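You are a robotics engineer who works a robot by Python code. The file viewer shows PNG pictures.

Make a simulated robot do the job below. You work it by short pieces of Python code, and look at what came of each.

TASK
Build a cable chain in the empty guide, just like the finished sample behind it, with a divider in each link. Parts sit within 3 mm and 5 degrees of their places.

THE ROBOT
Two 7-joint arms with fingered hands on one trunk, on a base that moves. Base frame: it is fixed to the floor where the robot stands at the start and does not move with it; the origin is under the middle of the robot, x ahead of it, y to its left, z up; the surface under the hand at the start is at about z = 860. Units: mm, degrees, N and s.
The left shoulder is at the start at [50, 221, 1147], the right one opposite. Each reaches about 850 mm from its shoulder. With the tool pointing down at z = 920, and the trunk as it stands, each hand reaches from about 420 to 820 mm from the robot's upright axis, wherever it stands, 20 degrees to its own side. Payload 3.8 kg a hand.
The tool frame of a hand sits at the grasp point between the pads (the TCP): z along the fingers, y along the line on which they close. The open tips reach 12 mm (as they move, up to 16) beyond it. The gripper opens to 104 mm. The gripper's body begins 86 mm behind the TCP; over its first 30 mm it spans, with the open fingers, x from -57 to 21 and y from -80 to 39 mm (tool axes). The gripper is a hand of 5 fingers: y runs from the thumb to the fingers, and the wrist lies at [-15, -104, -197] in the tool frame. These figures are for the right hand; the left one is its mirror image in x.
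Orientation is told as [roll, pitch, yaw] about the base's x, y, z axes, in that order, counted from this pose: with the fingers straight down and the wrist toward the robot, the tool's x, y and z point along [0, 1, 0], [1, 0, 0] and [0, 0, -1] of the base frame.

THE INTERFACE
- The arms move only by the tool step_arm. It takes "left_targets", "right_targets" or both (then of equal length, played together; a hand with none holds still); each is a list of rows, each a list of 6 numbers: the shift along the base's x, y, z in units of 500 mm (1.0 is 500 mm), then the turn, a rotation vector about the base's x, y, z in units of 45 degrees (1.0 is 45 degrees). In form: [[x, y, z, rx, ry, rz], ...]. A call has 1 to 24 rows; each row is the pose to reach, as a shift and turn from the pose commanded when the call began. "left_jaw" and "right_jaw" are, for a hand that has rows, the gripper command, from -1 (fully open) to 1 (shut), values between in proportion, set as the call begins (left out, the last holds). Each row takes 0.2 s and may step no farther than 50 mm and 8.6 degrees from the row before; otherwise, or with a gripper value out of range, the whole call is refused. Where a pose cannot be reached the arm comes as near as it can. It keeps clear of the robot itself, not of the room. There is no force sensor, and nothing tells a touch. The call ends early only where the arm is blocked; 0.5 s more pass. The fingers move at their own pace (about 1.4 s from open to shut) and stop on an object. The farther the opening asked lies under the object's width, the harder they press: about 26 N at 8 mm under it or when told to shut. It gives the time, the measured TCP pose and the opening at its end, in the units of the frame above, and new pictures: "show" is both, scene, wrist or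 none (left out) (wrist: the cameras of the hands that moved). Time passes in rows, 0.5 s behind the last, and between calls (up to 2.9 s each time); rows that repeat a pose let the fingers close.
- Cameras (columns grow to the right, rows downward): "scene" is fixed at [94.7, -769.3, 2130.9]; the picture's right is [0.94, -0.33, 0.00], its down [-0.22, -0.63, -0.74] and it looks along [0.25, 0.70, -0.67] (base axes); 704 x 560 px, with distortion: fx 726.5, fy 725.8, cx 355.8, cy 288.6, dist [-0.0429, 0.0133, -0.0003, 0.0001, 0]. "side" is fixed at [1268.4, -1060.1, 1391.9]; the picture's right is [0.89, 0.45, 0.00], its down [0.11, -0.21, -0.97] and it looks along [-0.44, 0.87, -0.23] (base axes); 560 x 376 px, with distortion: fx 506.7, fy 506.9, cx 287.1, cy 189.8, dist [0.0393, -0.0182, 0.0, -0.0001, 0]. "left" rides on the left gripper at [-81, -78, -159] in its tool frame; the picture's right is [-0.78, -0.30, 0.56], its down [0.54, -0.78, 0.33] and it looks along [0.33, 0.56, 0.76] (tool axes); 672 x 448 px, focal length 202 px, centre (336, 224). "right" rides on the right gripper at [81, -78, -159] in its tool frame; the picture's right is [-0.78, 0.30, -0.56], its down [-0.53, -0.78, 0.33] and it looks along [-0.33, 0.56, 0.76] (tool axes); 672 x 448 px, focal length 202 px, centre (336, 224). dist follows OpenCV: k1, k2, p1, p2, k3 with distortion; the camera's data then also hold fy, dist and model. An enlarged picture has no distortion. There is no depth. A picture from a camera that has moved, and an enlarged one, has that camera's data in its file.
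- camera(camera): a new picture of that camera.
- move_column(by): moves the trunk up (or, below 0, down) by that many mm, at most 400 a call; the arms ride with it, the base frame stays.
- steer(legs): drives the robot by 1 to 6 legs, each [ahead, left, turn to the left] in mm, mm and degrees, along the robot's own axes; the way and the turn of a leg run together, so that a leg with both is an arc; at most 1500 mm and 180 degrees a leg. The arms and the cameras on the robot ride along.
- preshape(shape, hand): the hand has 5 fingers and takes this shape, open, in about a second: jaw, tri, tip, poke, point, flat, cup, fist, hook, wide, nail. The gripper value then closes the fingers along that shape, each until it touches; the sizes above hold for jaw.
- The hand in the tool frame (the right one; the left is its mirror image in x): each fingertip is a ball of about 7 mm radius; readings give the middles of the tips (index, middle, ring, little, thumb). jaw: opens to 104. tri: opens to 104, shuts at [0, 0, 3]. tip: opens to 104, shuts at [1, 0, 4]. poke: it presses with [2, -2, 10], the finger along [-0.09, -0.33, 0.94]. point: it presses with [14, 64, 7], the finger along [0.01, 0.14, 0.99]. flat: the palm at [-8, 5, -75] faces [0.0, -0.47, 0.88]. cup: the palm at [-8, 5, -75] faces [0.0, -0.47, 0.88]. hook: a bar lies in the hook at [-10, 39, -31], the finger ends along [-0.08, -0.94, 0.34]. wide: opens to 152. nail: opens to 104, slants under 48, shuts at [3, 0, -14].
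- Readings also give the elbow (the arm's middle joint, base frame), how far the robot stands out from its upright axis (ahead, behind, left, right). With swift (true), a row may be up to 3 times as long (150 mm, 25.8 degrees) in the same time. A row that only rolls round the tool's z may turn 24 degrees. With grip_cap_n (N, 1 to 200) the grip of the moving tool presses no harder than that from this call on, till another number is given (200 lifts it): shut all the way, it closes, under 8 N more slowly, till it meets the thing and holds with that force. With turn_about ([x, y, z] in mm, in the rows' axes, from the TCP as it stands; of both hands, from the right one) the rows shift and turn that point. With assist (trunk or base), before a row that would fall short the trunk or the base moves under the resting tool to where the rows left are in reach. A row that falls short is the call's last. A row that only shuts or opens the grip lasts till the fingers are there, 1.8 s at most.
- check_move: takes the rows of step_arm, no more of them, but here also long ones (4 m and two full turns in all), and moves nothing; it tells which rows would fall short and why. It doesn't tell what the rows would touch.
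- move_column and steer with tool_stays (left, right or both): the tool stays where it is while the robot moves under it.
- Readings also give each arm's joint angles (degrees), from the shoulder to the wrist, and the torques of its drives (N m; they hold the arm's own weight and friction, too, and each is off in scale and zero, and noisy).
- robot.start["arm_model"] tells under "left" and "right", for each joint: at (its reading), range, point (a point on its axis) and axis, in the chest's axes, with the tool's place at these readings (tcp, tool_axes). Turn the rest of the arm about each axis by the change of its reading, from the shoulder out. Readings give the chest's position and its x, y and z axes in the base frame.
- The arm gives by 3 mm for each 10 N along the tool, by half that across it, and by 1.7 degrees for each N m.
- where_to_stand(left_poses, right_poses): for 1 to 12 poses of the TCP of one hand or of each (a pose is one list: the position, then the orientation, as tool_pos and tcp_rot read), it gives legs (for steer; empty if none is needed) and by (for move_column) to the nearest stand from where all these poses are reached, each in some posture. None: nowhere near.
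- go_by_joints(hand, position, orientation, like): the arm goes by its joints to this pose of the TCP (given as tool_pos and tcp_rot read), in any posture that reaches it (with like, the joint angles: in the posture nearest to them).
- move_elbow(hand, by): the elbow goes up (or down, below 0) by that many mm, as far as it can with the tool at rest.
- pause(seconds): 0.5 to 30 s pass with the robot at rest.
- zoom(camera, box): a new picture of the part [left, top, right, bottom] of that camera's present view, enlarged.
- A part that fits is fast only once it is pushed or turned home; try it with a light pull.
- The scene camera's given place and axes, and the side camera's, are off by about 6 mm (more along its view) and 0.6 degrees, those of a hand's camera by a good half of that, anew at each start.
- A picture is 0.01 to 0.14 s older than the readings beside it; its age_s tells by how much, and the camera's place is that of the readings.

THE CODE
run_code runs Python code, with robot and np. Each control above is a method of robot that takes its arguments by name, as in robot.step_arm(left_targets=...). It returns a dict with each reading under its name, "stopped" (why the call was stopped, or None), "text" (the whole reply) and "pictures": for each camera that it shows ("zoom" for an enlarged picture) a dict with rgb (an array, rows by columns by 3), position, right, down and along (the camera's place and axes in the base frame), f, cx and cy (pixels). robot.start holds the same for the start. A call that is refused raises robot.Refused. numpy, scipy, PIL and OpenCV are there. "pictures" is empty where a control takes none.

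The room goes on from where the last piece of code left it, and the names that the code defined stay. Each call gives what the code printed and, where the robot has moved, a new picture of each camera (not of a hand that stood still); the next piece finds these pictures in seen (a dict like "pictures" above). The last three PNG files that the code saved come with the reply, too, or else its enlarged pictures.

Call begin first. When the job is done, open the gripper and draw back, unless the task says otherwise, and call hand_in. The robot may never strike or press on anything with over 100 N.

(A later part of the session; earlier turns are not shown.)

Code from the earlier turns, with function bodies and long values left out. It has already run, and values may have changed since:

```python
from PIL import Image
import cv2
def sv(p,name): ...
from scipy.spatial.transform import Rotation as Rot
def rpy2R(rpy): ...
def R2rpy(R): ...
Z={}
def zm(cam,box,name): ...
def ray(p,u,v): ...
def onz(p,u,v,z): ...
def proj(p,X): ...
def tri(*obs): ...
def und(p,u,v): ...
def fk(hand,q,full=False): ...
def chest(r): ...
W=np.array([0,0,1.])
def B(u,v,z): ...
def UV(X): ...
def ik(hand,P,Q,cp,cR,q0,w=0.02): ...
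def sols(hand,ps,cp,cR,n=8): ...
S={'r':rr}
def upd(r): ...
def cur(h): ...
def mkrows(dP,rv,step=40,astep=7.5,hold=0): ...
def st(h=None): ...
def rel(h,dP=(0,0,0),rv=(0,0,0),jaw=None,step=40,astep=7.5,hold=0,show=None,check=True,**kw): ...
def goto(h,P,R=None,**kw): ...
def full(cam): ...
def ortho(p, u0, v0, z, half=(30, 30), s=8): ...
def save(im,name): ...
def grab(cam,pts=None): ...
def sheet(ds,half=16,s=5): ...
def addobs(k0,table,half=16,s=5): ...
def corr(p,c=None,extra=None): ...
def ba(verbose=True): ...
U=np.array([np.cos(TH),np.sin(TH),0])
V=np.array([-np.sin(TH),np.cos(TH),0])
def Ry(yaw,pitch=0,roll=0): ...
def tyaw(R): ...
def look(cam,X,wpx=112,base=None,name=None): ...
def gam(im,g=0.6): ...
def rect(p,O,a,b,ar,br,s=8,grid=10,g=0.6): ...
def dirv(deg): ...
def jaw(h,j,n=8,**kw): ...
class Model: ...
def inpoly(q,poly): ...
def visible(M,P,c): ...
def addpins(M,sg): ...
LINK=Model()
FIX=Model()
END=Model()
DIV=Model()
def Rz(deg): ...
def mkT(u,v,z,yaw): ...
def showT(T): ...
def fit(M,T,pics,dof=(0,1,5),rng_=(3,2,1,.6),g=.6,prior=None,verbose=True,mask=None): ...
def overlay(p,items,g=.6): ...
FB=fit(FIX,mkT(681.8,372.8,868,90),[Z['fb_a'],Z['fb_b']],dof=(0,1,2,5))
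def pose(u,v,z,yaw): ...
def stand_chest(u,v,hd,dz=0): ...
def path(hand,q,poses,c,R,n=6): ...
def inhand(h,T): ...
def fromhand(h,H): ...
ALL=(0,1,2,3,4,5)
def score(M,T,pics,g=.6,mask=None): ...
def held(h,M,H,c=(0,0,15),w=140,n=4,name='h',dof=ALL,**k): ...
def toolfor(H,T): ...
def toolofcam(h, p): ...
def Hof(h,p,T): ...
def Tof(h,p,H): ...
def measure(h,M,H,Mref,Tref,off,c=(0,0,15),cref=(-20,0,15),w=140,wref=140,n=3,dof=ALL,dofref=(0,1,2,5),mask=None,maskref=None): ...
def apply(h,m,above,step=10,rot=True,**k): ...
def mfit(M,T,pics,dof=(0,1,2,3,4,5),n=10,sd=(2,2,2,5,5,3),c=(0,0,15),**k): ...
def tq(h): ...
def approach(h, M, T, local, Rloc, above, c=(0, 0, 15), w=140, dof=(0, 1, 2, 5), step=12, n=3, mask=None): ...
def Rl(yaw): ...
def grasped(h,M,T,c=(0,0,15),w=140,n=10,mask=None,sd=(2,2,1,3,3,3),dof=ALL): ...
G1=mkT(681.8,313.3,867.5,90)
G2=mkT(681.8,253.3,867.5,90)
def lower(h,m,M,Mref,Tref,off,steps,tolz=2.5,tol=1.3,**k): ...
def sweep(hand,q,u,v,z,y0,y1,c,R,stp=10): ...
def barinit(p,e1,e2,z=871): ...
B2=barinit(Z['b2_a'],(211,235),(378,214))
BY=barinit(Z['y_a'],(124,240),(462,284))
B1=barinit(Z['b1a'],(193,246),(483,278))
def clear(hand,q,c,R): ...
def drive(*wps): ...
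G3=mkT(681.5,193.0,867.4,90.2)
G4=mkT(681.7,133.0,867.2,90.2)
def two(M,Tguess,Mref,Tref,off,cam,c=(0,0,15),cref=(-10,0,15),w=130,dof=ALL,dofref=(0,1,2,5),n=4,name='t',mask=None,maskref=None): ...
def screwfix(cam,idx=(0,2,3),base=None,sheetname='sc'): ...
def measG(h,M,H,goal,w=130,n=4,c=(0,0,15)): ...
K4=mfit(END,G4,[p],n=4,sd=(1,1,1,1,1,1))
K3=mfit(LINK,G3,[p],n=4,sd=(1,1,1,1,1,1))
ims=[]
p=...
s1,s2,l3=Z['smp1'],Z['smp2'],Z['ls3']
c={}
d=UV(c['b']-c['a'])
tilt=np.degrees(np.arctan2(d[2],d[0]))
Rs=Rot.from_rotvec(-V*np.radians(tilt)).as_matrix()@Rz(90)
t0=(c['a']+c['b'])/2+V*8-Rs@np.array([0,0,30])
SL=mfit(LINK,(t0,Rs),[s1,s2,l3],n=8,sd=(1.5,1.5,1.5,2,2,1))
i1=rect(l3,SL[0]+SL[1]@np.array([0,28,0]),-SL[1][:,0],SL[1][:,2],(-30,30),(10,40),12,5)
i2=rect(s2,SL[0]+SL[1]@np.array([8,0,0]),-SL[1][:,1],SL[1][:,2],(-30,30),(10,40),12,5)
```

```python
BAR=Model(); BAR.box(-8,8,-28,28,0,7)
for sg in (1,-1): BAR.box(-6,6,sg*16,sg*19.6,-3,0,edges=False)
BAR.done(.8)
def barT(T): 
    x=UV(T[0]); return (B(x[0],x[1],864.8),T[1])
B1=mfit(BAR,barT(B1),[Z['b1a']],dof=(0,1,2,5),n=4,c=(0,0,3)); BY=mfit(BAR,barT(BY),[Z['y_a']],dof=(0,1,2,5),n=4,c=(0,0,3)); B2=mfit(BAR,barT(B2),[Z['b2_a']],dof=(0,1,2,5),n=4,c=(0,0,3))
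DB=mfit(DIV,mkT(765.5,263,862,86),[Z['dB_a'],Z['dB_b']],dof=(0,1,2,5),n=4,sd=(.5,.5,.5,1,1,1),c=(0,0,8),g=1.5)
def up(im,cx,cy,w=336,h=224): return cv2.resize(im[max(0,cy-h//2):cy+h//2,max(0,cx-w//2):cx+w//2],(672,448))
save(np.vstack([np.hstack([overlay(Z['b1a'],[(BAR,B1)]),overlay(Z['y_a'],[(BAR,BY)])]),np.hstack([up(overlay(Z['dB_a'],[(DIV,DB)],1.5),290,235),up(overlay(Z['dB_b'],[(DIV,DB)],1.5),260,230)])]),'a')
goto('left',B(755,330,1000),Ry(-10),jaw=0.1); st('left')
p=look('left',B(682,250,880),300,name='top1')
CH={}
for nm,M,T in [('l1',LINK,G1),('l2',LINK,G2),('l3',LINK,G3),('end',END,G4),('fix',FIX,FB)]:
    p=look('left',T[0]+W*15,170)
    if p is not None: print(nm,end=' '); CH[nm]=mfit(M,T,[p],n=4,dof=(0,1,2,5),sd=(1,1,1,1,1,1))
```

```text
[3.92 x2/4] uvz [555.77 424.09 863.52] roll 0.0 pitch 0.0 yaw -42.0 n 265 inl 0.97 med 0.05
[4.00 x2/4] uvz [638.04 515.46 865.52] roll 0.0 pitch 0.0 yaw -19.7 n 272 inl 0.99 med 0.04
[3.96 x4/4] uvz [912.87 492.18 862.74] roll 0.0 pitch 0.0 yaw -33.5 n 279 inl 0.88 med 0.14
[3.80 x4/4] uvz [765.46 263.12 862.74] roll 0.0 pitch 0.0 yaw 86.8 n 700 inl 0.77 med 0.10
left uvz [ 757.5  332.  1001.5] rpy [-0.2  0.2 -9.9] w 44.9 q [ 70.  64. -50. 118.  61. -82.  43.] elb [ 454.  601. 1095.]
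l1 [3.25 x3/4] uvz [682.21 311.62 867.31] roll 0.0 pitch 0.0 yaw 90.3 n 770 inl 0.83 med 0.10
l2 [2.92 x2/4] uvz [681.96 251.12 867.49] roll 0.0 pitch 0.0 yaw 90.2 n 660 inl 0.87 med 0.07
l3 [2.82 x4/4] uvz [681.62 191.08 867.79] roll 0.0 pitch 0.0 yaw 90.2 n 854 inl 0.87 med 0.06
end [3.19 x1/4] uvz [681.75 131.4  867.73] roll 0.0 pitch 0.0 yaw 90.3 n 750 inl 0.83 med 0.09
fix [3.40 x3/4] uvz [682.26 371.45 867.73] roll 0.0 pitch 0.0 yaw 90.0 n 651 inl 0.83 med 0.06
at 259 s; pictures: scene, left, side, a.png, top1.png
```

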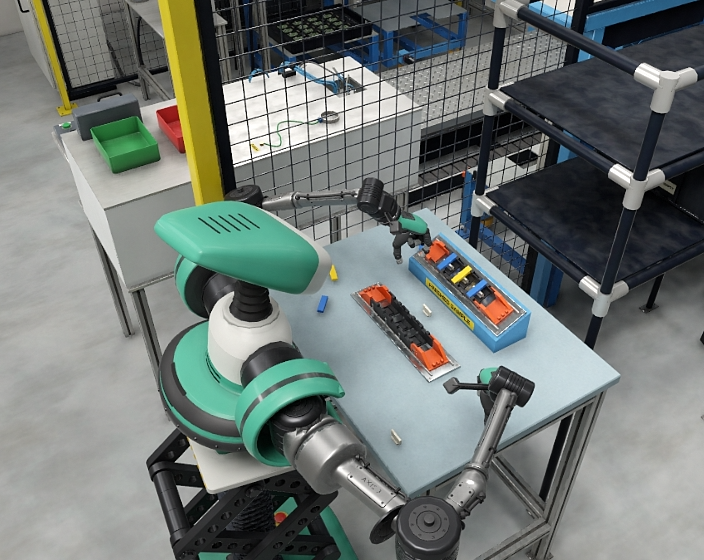

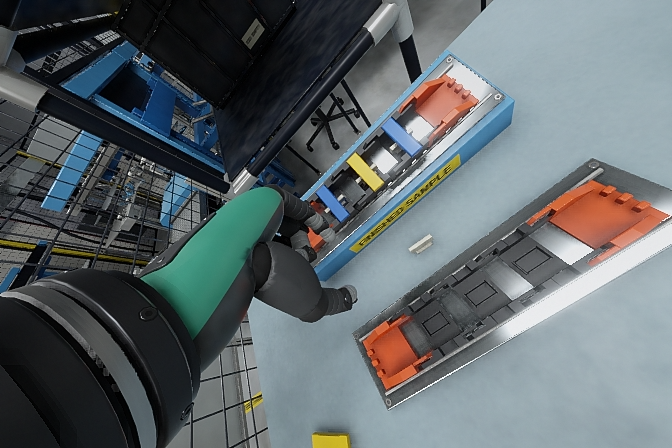

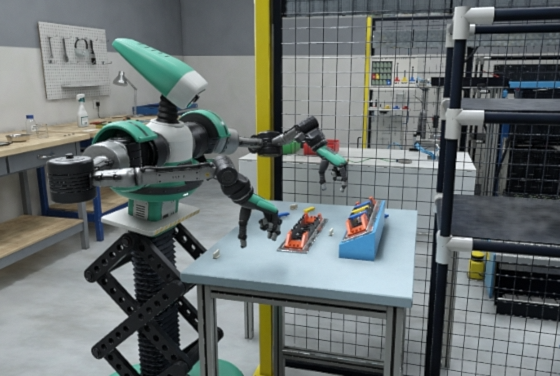

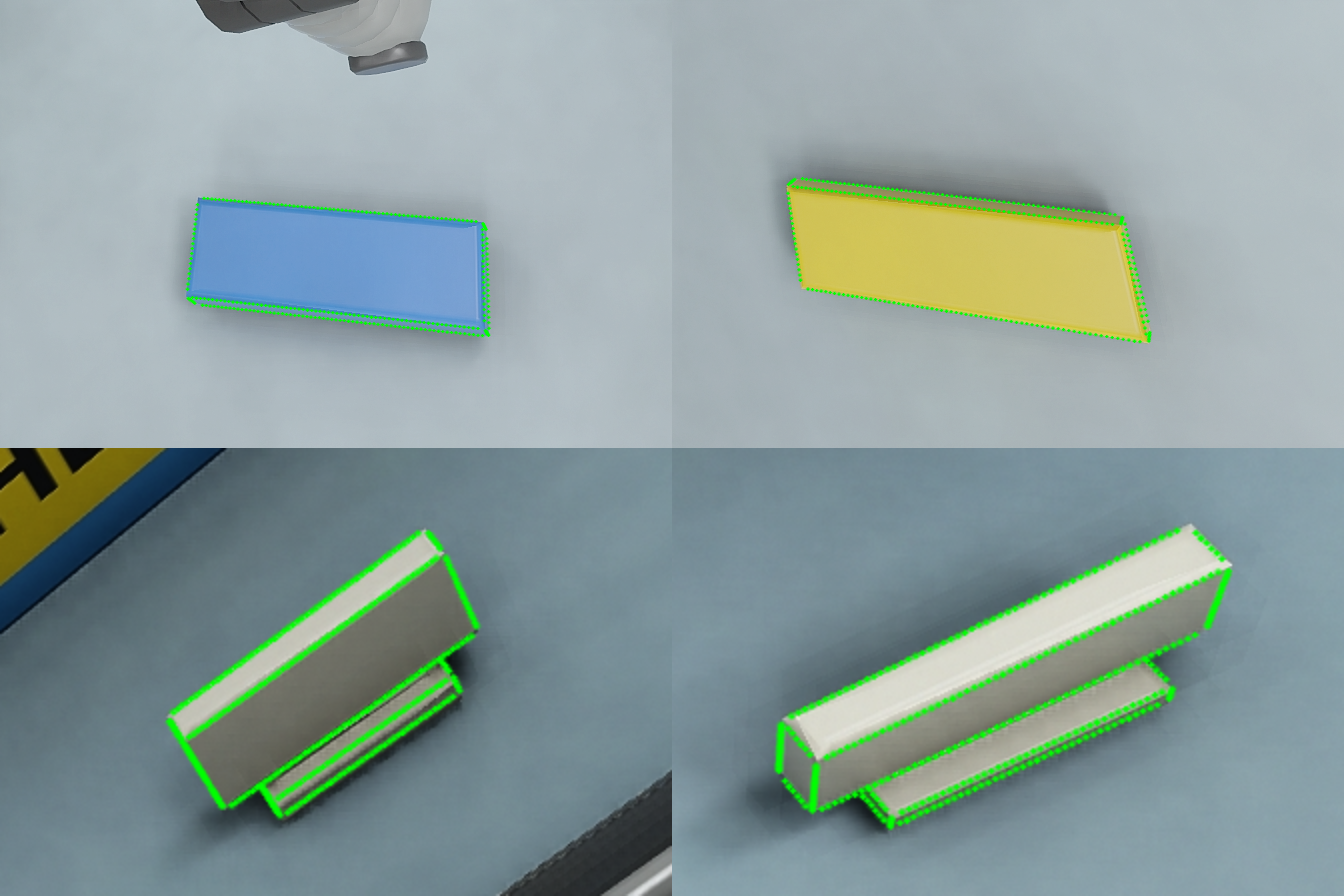

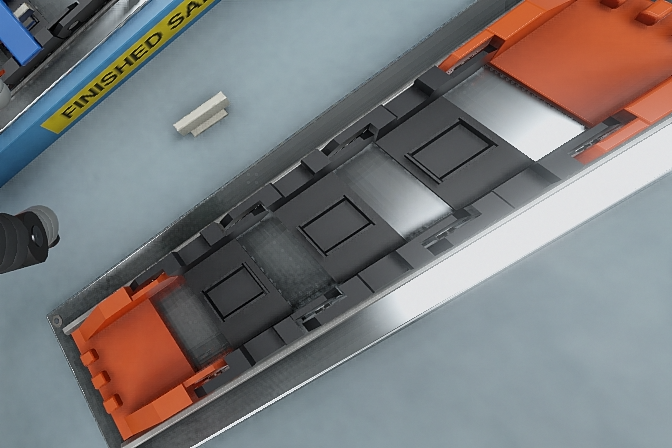

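```python
def compose(items,xlim=(-75,75)):
    M=Model(); P=[];D=[]
    for m_,off in items:
        o=np.array(off,float); M.faces+=[F+o for F in m_.faces]; P.append(m_.P+o); D.append(m_.D)
    M.P=np.concatenate(P); M.D=np.concatenate(D); k=(M.P[:,0]>xlim[0])&(M.P[:,0]<xlim[1]); M.P=M.P[k]; M.D=M.D[k]; return M
CM={1:compose([(FIX,(60,0,0)),(LINK,(0,0,0)),(LINK,(-60.2,0,0))]),2:compose([(LINK,(60.2,0,0)),(LINK,(0,0,0)),(LINK,(-60,0,0))]),3:compose([(LINK,(60,0,0)),(LINK,(0,0,0)),(END,(-59.7,0,0))])}
GL={1:mkT(681.8,313.3,867.4,90.2),2:mkT(681.6,253.1,867.4,90.2),3:mkT(681.4,193,867.4,90.2)}
goto('left',B(850,400,1060),Ry(-30)); goto('left',B(860,520,1050),Ry(-33)); st('left')
upd(robot.preshape(shape='tip',hand='right'))
def Rdiv(tilt,sign=1):
    # tool axes in part frame: y along sign*x of part, leaning about the pinch axis
    return Rot.from_euler('x',tilt,degrees=True).as_matrix()@Rl(0 if sign>0 else 180)
Rt=DB[1]@Rdiv(-10); print(UV(Rt[:,2]),UV(Rt[:,1]))
Rt=DB[1]@Rdiv(10); print(UV(Rt[:,2])*10,UV(Rt[:,1])*10)
goto('right',B(700,120,1000),Ry(80),jaw=0.0); st('right')
```

```text
left uvz [ 860.9  520.7 1051. ] rpy [  0.2   0.1 -32.9] w 44.9 q [ 81.  60. -43.  67.  84. -82. -25.] elb [ 480.  588. 1118.]
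[ 0.2 -0.  -1. ] [0.1 1.  0. ]
[-1.7  0.1 -9.8] [ 0.6 10.   0. ]
right uvz [697.7 119.6 998.2] rpy [ 0.1  0.3 80. ] w 51.2 q [104.  33. -89.  94. 112. -61. -29.] elb [ 485. -235. 1174.]
at 265 s; pictures: scene, right, left, side
```

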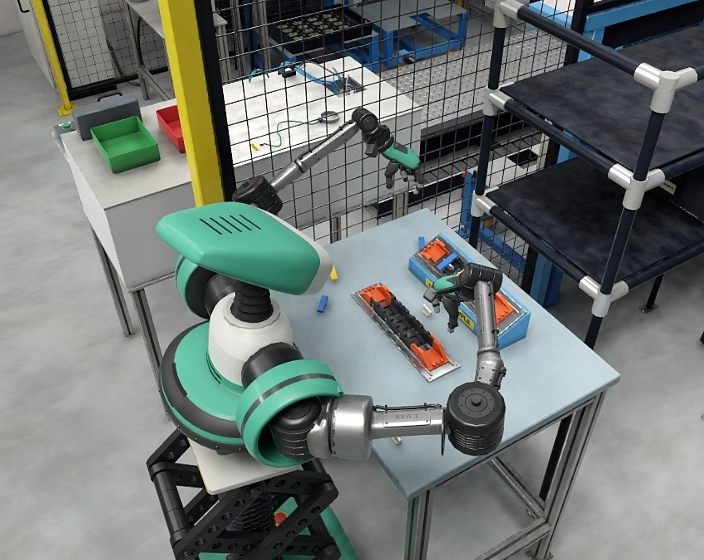

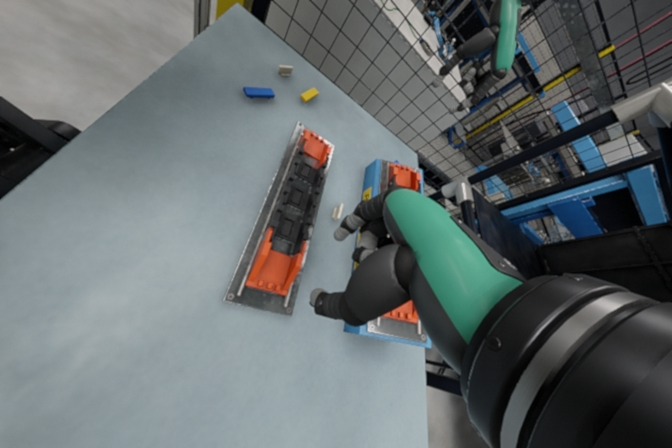

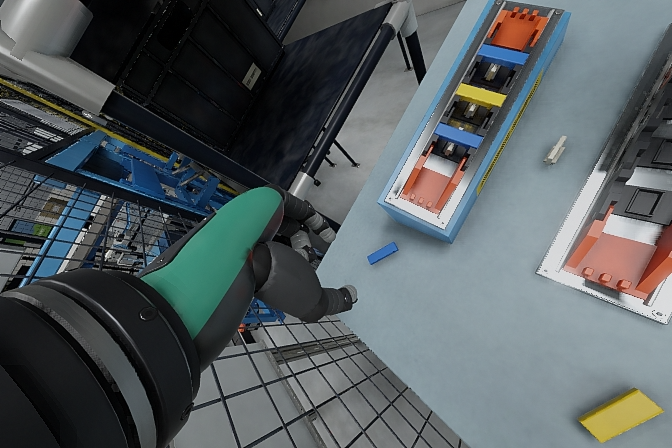

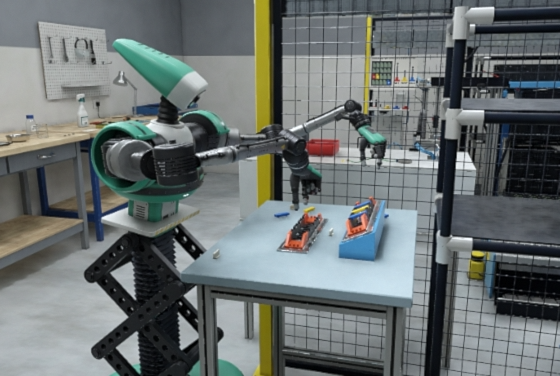

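```python
def approach(h,M,T,local,Rloc,above,c=(0,0,15),w=140,dof=(0,1,2,5),step=12,n=3,mask=None,g=.6,sd=(1.5,1.5,1,0,0,1.5)):
    b=full(h); p=look(h,T[0]+T[1]@np.array(c),w,base=b); Z['ap']=p
    T=mfit(M,T,[p],dof=dof,n=n,sd=sd,c=c,mask=mask,g=g); P,R=toolofcam(h,p)
    tgt=T[0]+T[1]@np.array(local,float); Rt=T[1]@Rloc
    print('   tool off (part frame)',(T[1].T@(P-tgt)).round(1),np.degrees(T[1].T@Rot.from_matrix(R@Rt.T).as_rotvec()).round(1))
    im=overlay(p,[(M,T)],g); tips(im,h,p); save(im,'ap')
    if above is not None: rel(h,tgt+W*above-P,Rot.from_matrix(Rt@R.T).as_rotvec(),step=step)
    return T
def tips(im,h,p):
    P,R=toolofcam(h,p); ft=np.array(S['r'][h+'_fingertips'])
    for k in (0,4):
        X=P+R@ft[k]; q=proj(p,X)[0]; r_=7*p['f']/((X-p['position'])@p['along'])
        cv2.circle(im,(int(q[0]),int(q[1])),int(r_),(255,0,0),1,cv2.LINE_AA)
RL=Rdiv(-10); LOC=np.array([0,0,11.5])-3.5*RL[:,2]
goto('right',DB[0]+DB[1]@LOC+W*90,DB[1]@RL,jaw=0.08); st('right')
kd=dict(c=(0,0,8),w=112,g=1.2,n=6,sd=(1,1,1,0,0,1.5))
T=approach('right',DIV,DB,LOC,RL,30,**kd)
T=approach('right',DIV,T,LOC,RL,None,**kd); print(S['r']['right_fingertips'])
```

```text
right uvz [769.2 265.6 968.6] rpy [-9.7 -0.4 86.8] w 47.5 q [100.   3. -90.  65. 106. -55. -39.] elb [ 533.  -92. 1158.]
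[3.66 x5/6] uvz [765.26 263.46 861.97] roll 0.0 pitch 0.0 yaw 86.9 n 346 inl 0.66 med 0.10
   tool off (part frame) [ 1.3 -3.3 90.7] [ 0.4 -0.4 -0.1]
[3.39 x4/6] uvz [763.96 262.62 863.24] roll 0.0 pitch 0.0 yaw 86.4 n 349 inl 0.79 med 0.09
   tool off (part frame) [-0.2 -1.9 30.2] [-0.2 -0.2  0.5]
[[-0.1, 31.1, 3.9], [-9.2, -4.1, -46.2], [-25.3, -6.5, -54.7], [-37.3, -8.1, -60.9], [-0.1, -32.2, 3.1]]
at 268 s; pictures: scene, right, side, ap.png
```

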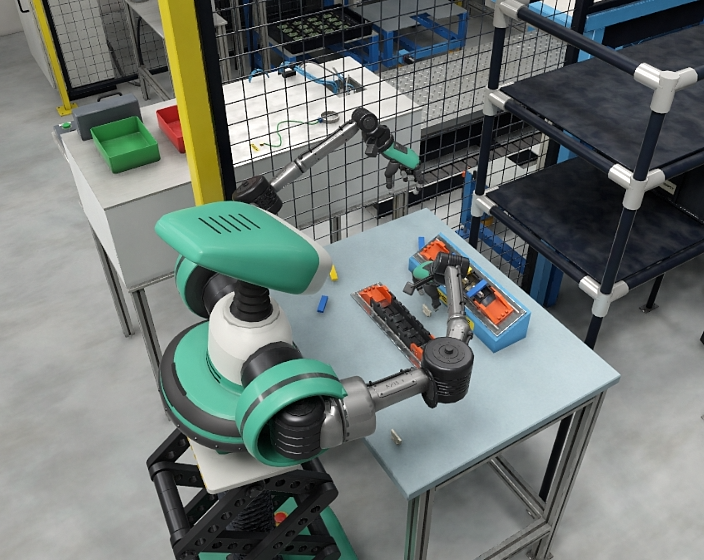

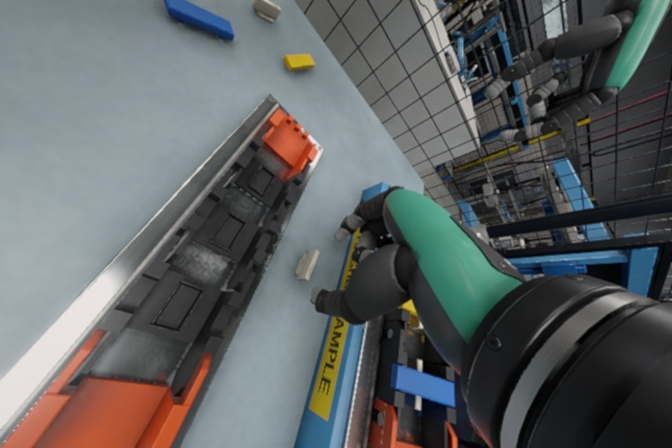

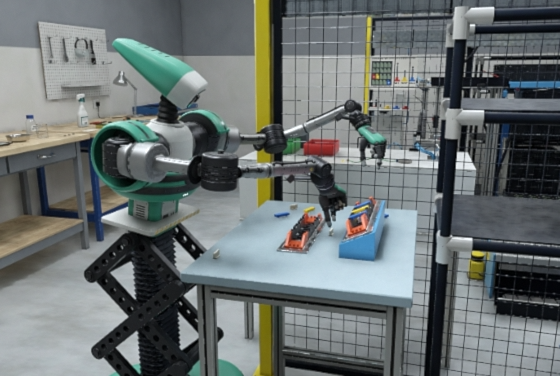

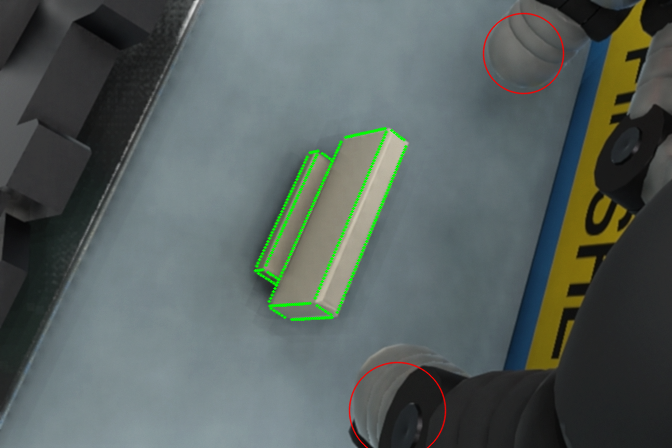

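```python
LOC=np.array([0,0.3,11.5])-3.5*RL[:,2]
T=approach('right',DIV,T,LOC,RL,8,step=8,**kd)
T=approach('right',DIV,T,LOC,RL,0,step=3,**kd)
T=approach('right',DIV,T,LOC,RL,None,**kd); print(S['r']['right_fingertips'])
look('side',B(780,260,900),93,name='sd')
```

```text
[3.38 x5/6] uvz [763.94 262.6  863.27] roll 0.0 pitch 0.0 yaw 86.3 n 347 inl 0.78 med 0.09
   tool off (part frame) [-0.1 -2.2 30.1] [-0.2 -0.2  0.5]
[3.58 x6/6] uvz [764.88 262.96 862.45] roll 0.0 pitch 0.0 yaw 86.3 n 350 inl 0.83 med 0.10
   tool off (part frame) [-1.7  1.2  8.2] [0.  0.3 0. ]
[3.56 x5/6] uvz [764.14 262.57 863.66] roll 0.0 pitch 0.0 yaw 86.5 n 350 inl 0.77 med 0.09
   tool off (part frame) [ 1.2 -0.3 -0.1] [0.1 0.4 0. ]
[[-0.1, 31.1, 3.9], [-9.2, -4.1, -46.2], [-25.3, -6.5, -54.7], [-37.3, -8.1, -60.9], [-0.1, -32.2, 3.1]]
at 270 s; pictures: scene, right, side, ap.png, sd.png
```

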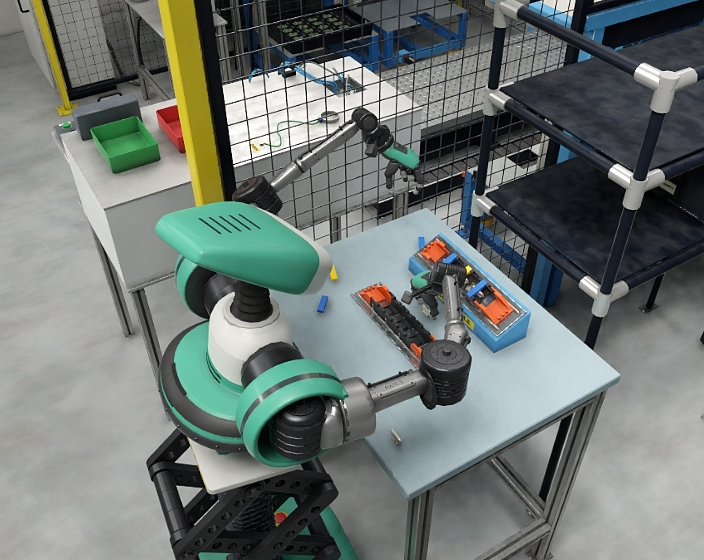

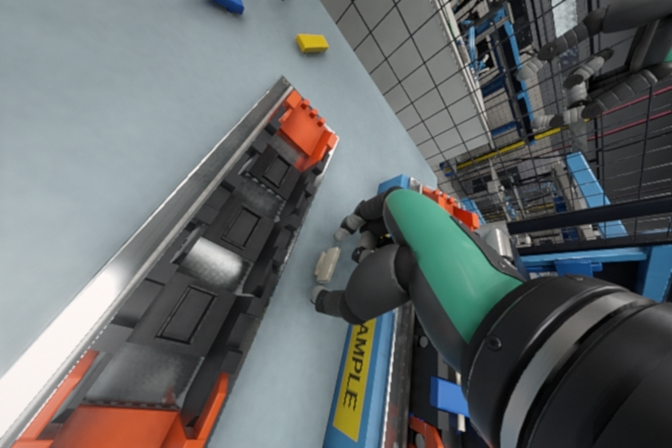

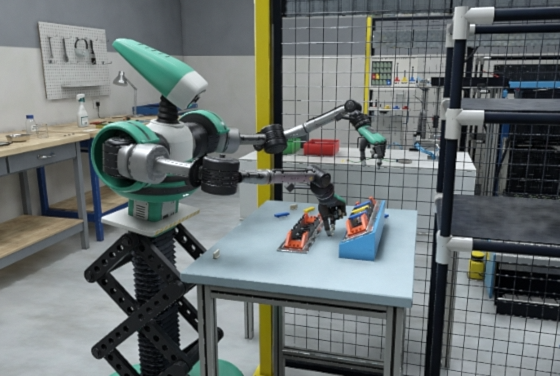

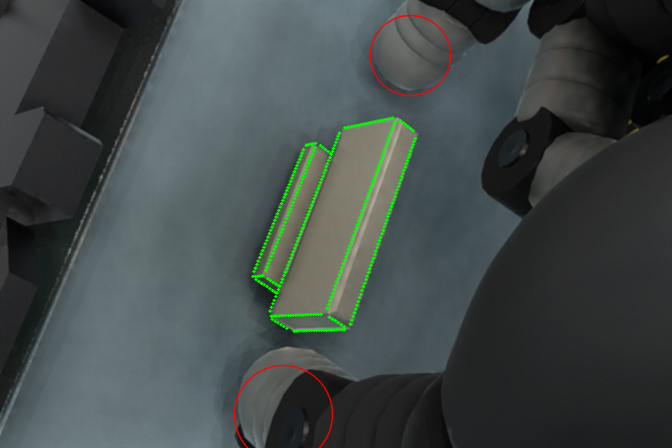

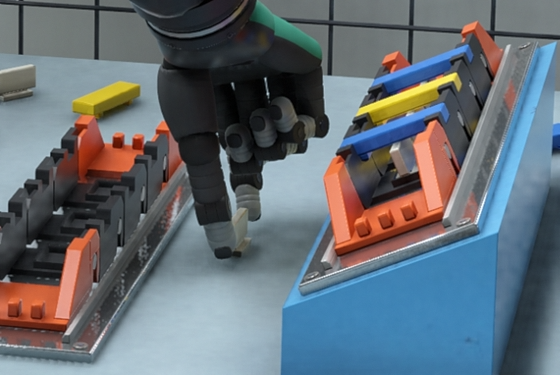

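```python
p=look('left',T[0]+W*10,112,name='lo')
Tl=mfit(DIV,T,[p],dof=(0,1,2,5),n=6,c=(0,0,8),g=1.2,sd=(1,1,1,0,0,1))
im=overlay(p,[(DIV,Tl)],.8)
P,R=cur('right'); ft=np.array(S['r']['right_fingertips'])
for k in (0,4):
    X=P+R@ft[k]; q=proj(p,X)[0]; cv2.circle(im,(int(q[0]),int(q[1])),int(7*p['f']/((X-p['position'])@p['along'])),(255,0,0),1); print(UV(X))
save(im,'lo')
save(cv2.resize(Z['sd']['rgb'][165:285,180:300],None,fx=6,fy=6,interpolation=cv2.INTER_CUBIC),'sd')
p=look('right',GL[2][0]+W*15,250); F=mfit(CM[2],GL[2],[p],dof=(0,1,2,5),n=2)
```

```text
[1.56 x2/6] uvz [777.11  10.12 480.48] roll 0.0 pitch 0.0 yaw 78.4 n 173 inl 0.78 med 0.13
[767.  295.7 873. ]
[762.8 232.5 874.1]
[2.80 x1/2] uvz [680.96 252.37 868.75] roll 0.0 pitch 0.0 yaw 89.9 n 1513 inl 0.71 med 0.14
at 270 s; pictures: lo.png, sd.png
```

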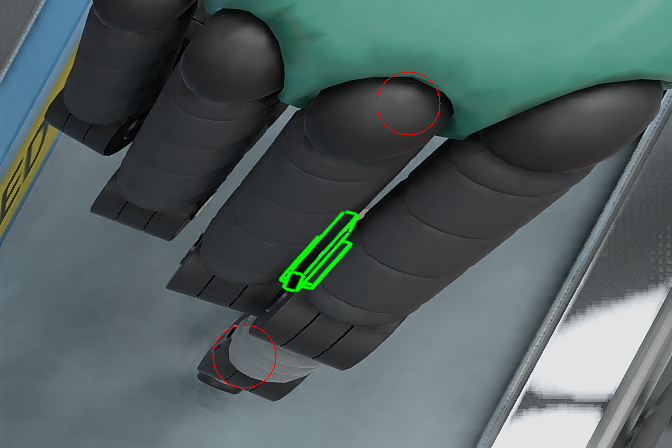

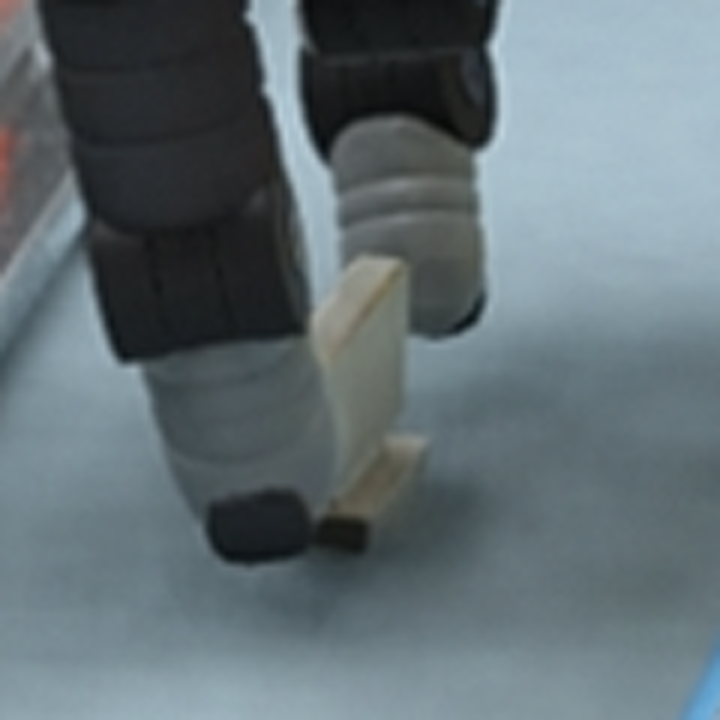

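```python
rel('right',U*1.0-V*0.6,hold=1)
def sideview(X,name='sd',half=60,k=6):
    p=look('side',X,93); q=proj(p,X)[0]; im=p['rgb']; cx,cy=int(q[0]),int(q[1])
    return p,im
p,im=sideview(B(780,260,900)); a1=cv2.resize(im[165:285,180:300],None,fx=5,fy=5,interpolation=cv2.INTER_CUBIC)
T=approach('right',DIV,T,LOC,RL,None,**kd)
r=jaw('right',0.6,8,grip_cap_n=6); print(r['right_gripper_width'],r['right_fingertips'])
p,im=sideview(B(780,260,900)); a2=cv2.resize(im[165:285,180:300],None,fx=5,fy=5,interpolation=cv2.INTER_CUBIC)
save(np.hstack([a1,a2]),'sd')
def grasped(h,M,T,c=(0,0,15),w=140,n=10,mask=None,sd=(2,2,1,3,3,3),dof=ALL,g=.6):
    p=look(h,T[0]+T[1]@np.array(c),w); T=mfit(M,T,[p],n=n,c=c,sd=sd,mask=mask,dof=dof,g=g); H=Hof(h,p,T); print('H',H[0].round(1)); im=overlay(p,[(M,T)],g); tips(im,h,p); save(im,'ap'); return H
H=grasped('right',DIV,T,c=(0,0,8),w=112,g=1.2,sd=(1,1,.5,2,2,2))
```

```text
[3.62 x6/6] uvz [764.13 262.63 863.61] roll 0.0 pitch 0.0 yaw 86.5 n 350 inl 0.79 med 0.09
   tool off (part frame) [ 1.2 -0.3 -0.1] [ 0.1  0.4 -0.1]
31.5 [[-0.5, 22.0, 4.0], [-8.9, -1.7, -59.2], [-25.0, -5.6, -64.5], [-37.1, -6.0, -70.2], [-0.6, -23.3, 2.7]]
[3.15 x3/10] uvz [762.16 260.59 869.2 ] roll -2.7 pitch 4.7 yaw 82.6 n 326 inl 0.84 med 0.08
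H [ 5.1 -3.   6.5]
at 273 s; pictures: scene, right, side, sd.png, ap.png
```

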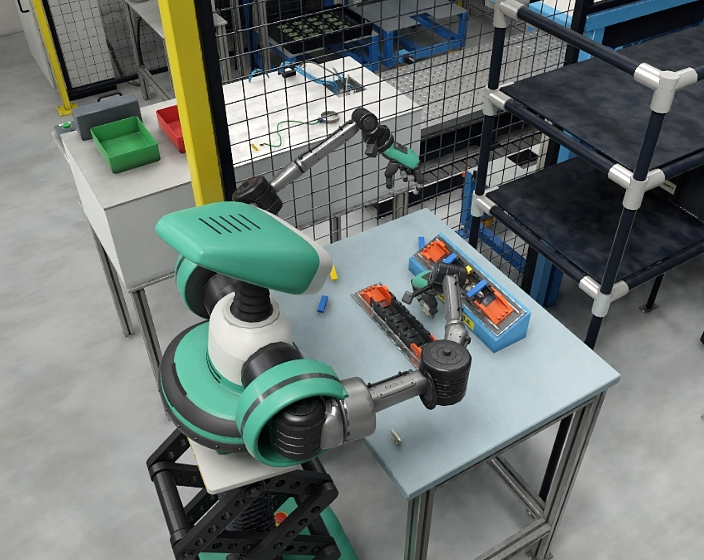

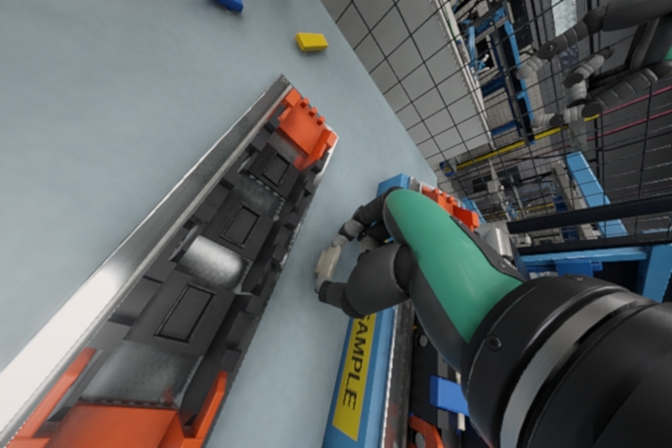

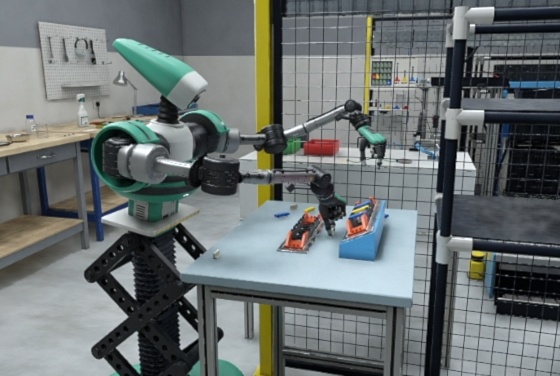

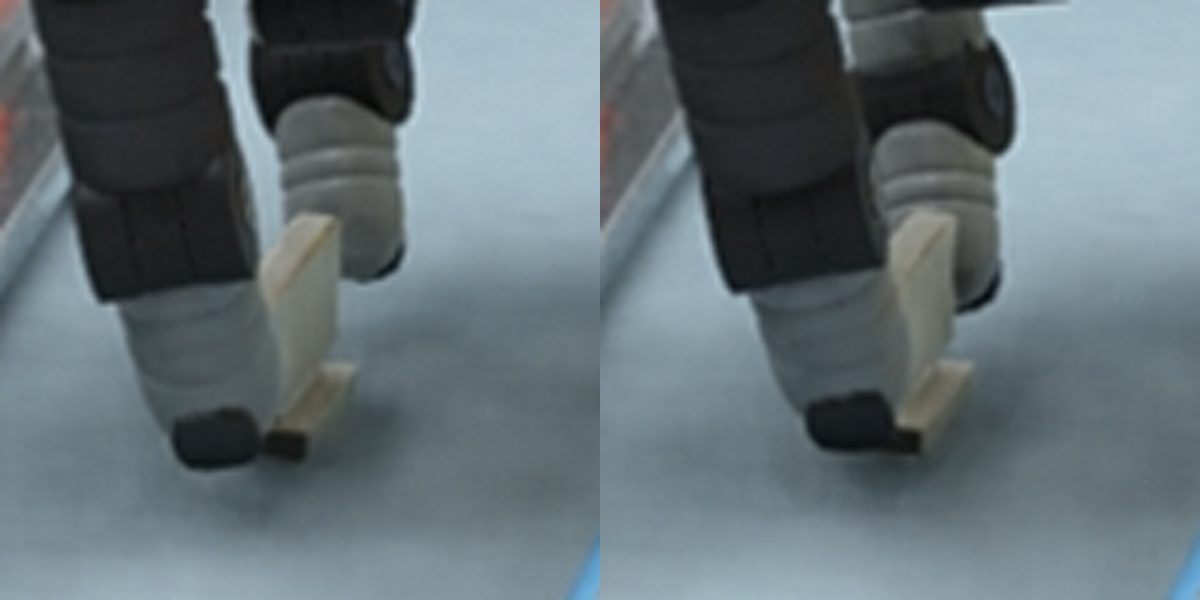

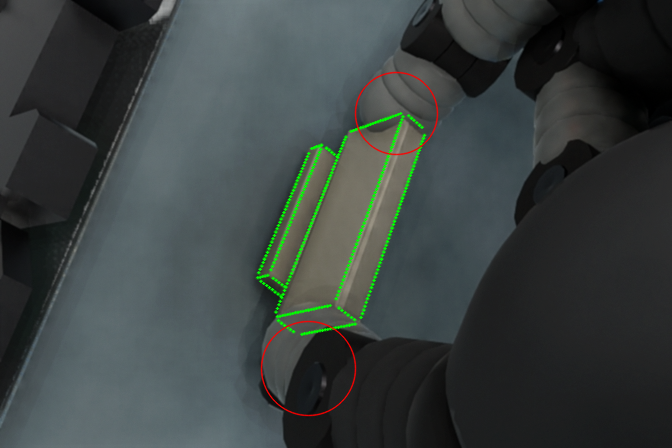

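```python
dmask=lambda P:(np.abs(P[:,0])<14.5)
H=grasped('right',DIV,T,c=(0,0,8),w=112,g=1.2,sd=(1,1,0,0,0,2),dof=(0,1,5),mask=dmask,n=6)
im0=np.array(Image.open('ap.png'))
def crop(h,name=None,box=None):
    box=box or ([272,225,384,300] if h=='right' else [288,225,400,300])
    p=robot.zoom(camera=h,box=box)['pictures']['zoom']; p['cam']=h; return corr(p)
c0=crop('right')
rel('right',[0,0,10],step=5); rel('right',U*-10+W*50,step=12)
c1=crop('right'); print(S['r']['right_gripper_width'])
save(np.hstack([overlay(c0,[(DIV,Tof('right',c0,H))],1),overlay(c1,[(DIV,Tof('right',c1,H))],1)]),'a')
```

```text
[3.54 x6/6] uvz [765.8  263.35 863.61] roll 0.0 pitch 0.0 yaw 86.0 n 248 inl 0.87 med 0.12
H [ 2.6  0.  12.6]
31.6
at 275 s; pictures: scene, right, side, ap.png, a.png
```

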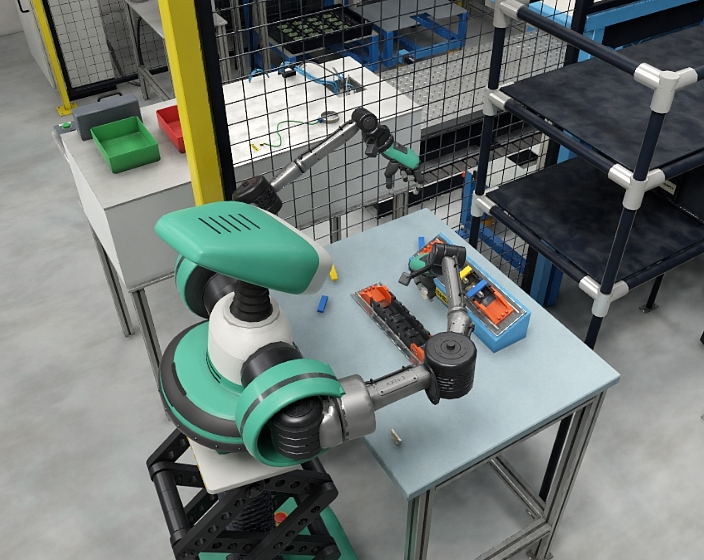

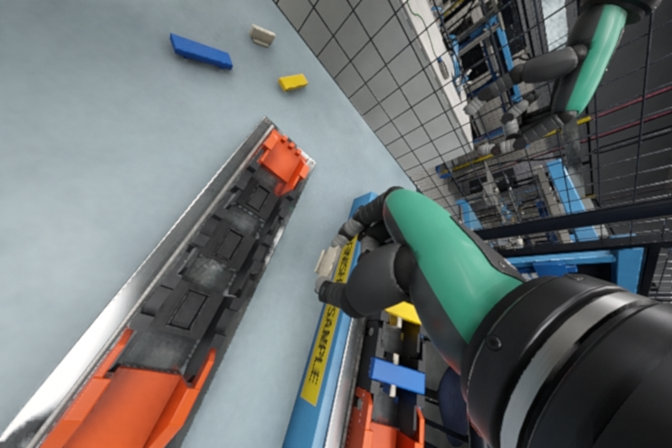

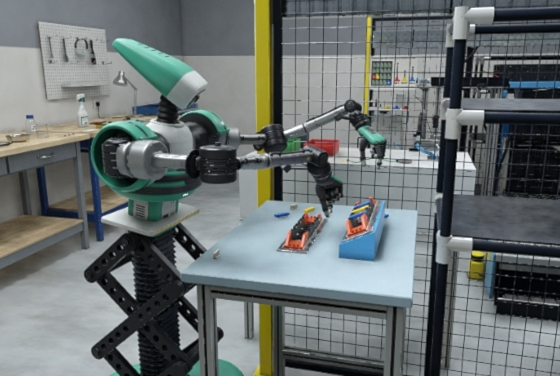

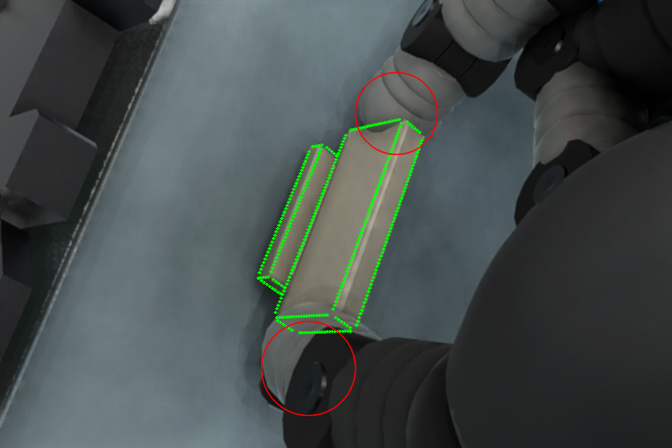

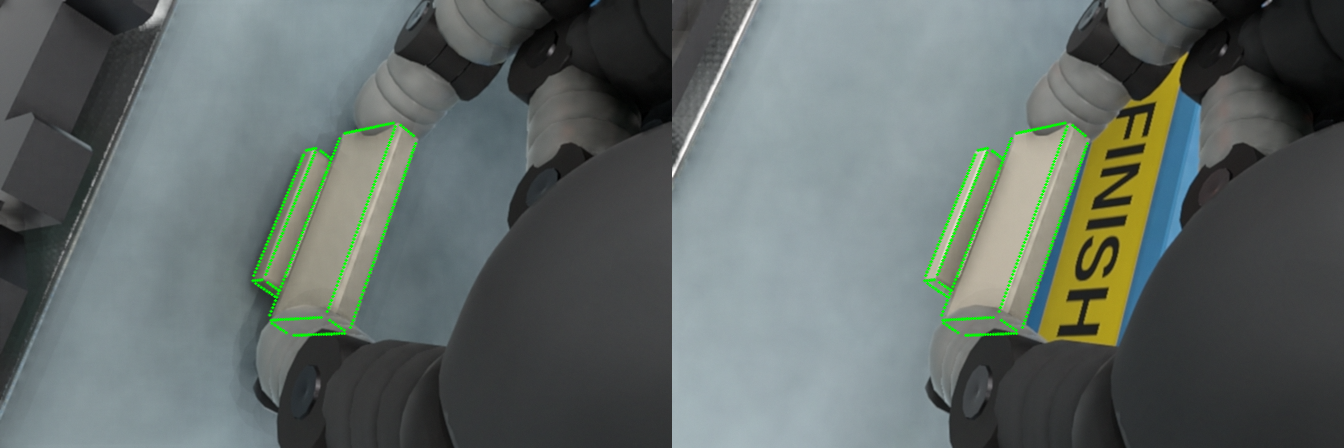

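```python
def measS(h,M,H,Mref,Tref,off,c,mask=None,g=1.2,dof=(0,1,5),wref=200,Roff=np.eye(3),keep=False):
    b=full(h); T0=Tof(h,corr(b),H); p=look(h,T0[0]+T0[1]@np.array(c),112,base=b); T0=Tof(h,p,H)
    T=fit(M,T0,[p],dof=dof,rng_=(1.2,.8,.5),g=g,mask=mask); H2=Hof(h,p,T)
    p2=look(h,Tref[0]+Tref[1]@np.array([0,0,15]),wref,base=b)
    F=mfit(Mref,Tref,[p2],dof=(0,1,2,5),n=3,sd=(1,1,1,1,1,.5))
    Hs=H2
    if keep: H2=H
    T=Tof(h,p2,H2); G=(F[0]+F[1]@np.array(off,float),F[1]@Roff)
    d=UV(G[0]-T[0]); rv=Rot.from_matrix(G[1]@T[1].T).as_rotvec()
    print('H',Hs[0].round(2),'slip',(Hs[0]-H[0]).round(2),np.degrees(Rot.from_matrix(Hs[1]@H[1].T).as_rotvec()).round(1),'| to go uvz',np.array2string(d,precision=2),'rot',np.degrees(UV(rv)).round(1))
    save(np.hstack([overlay(p,[(M,Tof(h,p,H2))],.8),overlay(p2,[(Mref,F)])]),'m')
    return dict(T=T,H=H2,F=F,G=G,d=d,rv=rv,p=p,p2=p2,tool=toolofcam(h,p2))
OD=(0,0,2.6)
P,R=toolfor(H,(GL[2][0]+W*2.6,GL[2][1]))
goto('right',P+W*55,R,step=20); goto('right',P+W*36,R,step=10); st('right')
km=dict(c=(0,0,8),mask=dmask)
m=measS('right',DIV,H,CM[2],GL[2],OD,**km)
apply('right',m,20,step=6)
m=measS('right',DIV,m['H'],CM[2],GL[2],OD,**km)
```

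```text
right uvz [680.6 253.5 918.9] rpy [-9.9  0.5 90.6] w 29.8 q [ 98.  14. -96.  90.  97. -47. -27.] elb [ 523. -146. 1151.]
uvz [680.04 251.31 905.58] roll 0.1 pitch 0.2 yaw 91.8 n 249 inl 0.94 med 0.08
[2.58 x3/3] uvz [680.08 252.11 867.9 ] roll 0.0 pitch 0.0 yaw 90.0 n 1578 inl 0.67 med 0.17
H [ 1.9  0.1 12.7] slip [-0.8  0.1  0.1] [-0.2 -0.  -1.4] | to go uvz [  0.04   0.79 -35.09] rot [ 0.2 -0.1 -1.8]
uvz [682.   253.69 890.03] roll -0.0 pitch -0.1 yaw 88.9 n 248 inl 0.75 med 0.14
[2.54 x3/3] uvz [682.32 254.21 867.93] roll 0.0 pitch 0.0 yaw 90.1 n 1501 inl 0.72 med 0.14
H [ 2.4  0.1 12.6] slip [ 0.5  0.1 -0.1] [0.2 0.  1.1] | to go uvz [  0.33   0.52 -19.5 ] rot [-0.1  0.   1.2]
at 278 s; pictures: scene, right, side, m.png
```

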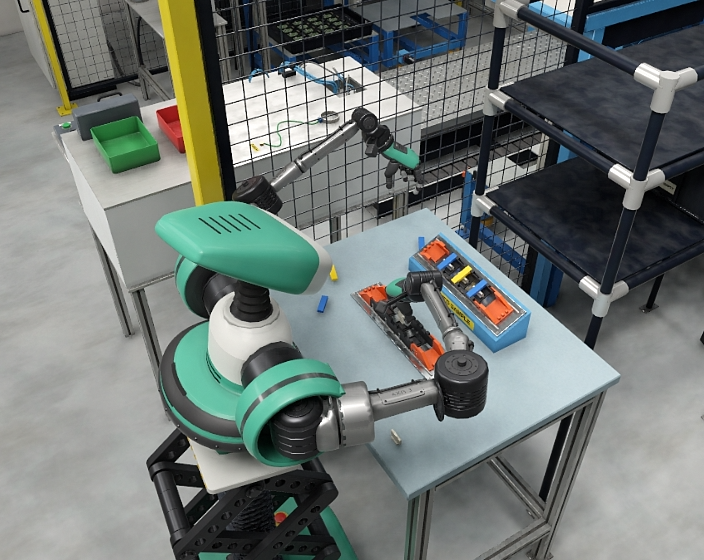

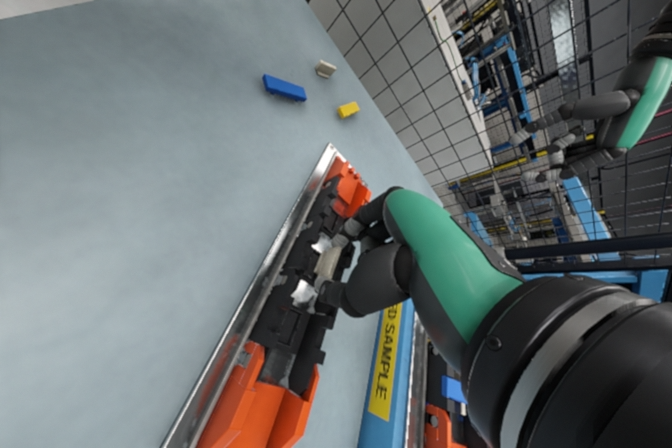

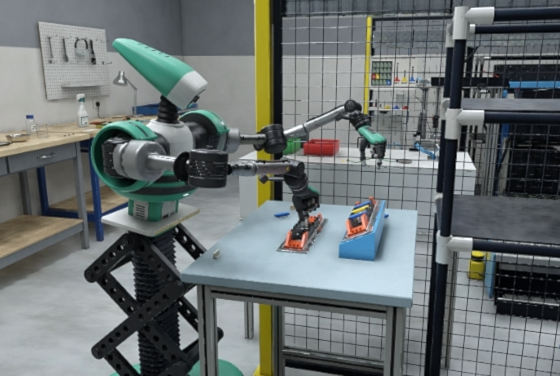

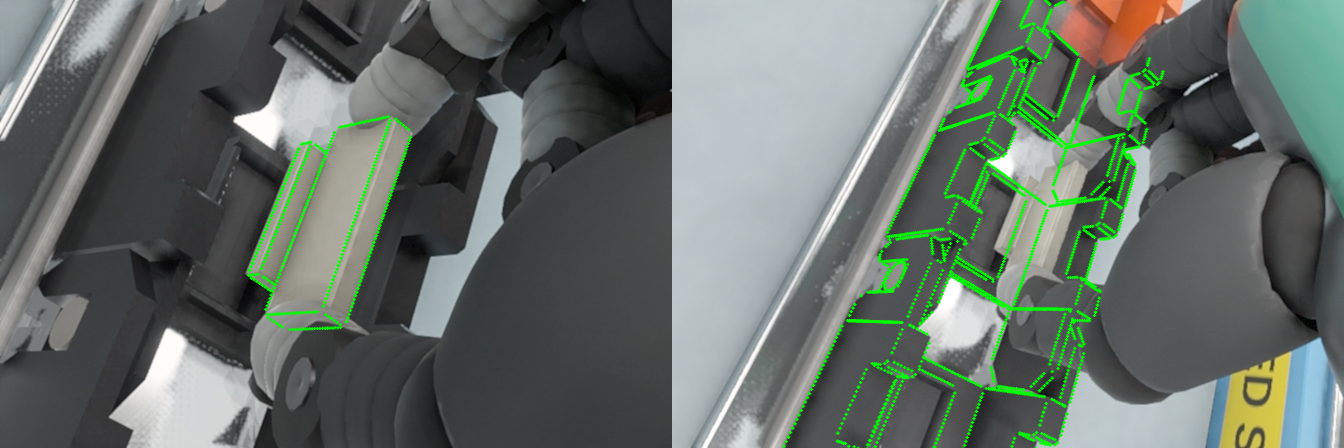

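```python
m['rv']=m['rv']*.5
apply('right',m,10,step=4); m=measS('right',DIV,m['H'],CM[2],GL[2],OD,**km)
m['rv']=m['rv']*.5
apply('right',m,4.8,step=3); m=measS('right',DIV,m['H'],CM[2],GL[2],OD,**km)
```

```text
uvz [681.6  253.15 880.26] roll 0.1 pitch -0.0 yaw 88.5 n 250 inl 0.78 med 0.12
[2.38 x3/3] uvz [681.95 253.11 867.61] roll 0.0 pitch 0.0 yaw 90.1 n 1347 inl 0.70 med 0.15
H [ 2.6  0.1 12.6] slip [ 0.2 -0.1 -0. ] [0.2 0.  0.9] | to go uvz [  0.35  -0.04 -10.05] rot [-0.  -0.1  1.6]
uvz [680.41 253.94 874.29] roll 0.2 pitch -0.0 yaw 91.3 n 233 inl 0.81 med 0.13
[2.28 x3/3] uvz [681.13 254.62 867.09] roll 0.0 pitch 0.0 yaw 90.2 n 1248 inl 0.70 med 0.15
H [ 2.4  0.1 12.6] slip [-0.2  0.   0. ] [-0.4 -0.  -2.1] | to go uvz [ 0.72  0.68 -4.6 ] rot [-0.  -0.2 -1.1]
at 280 s; pictures: scene, right, side, m.png
```

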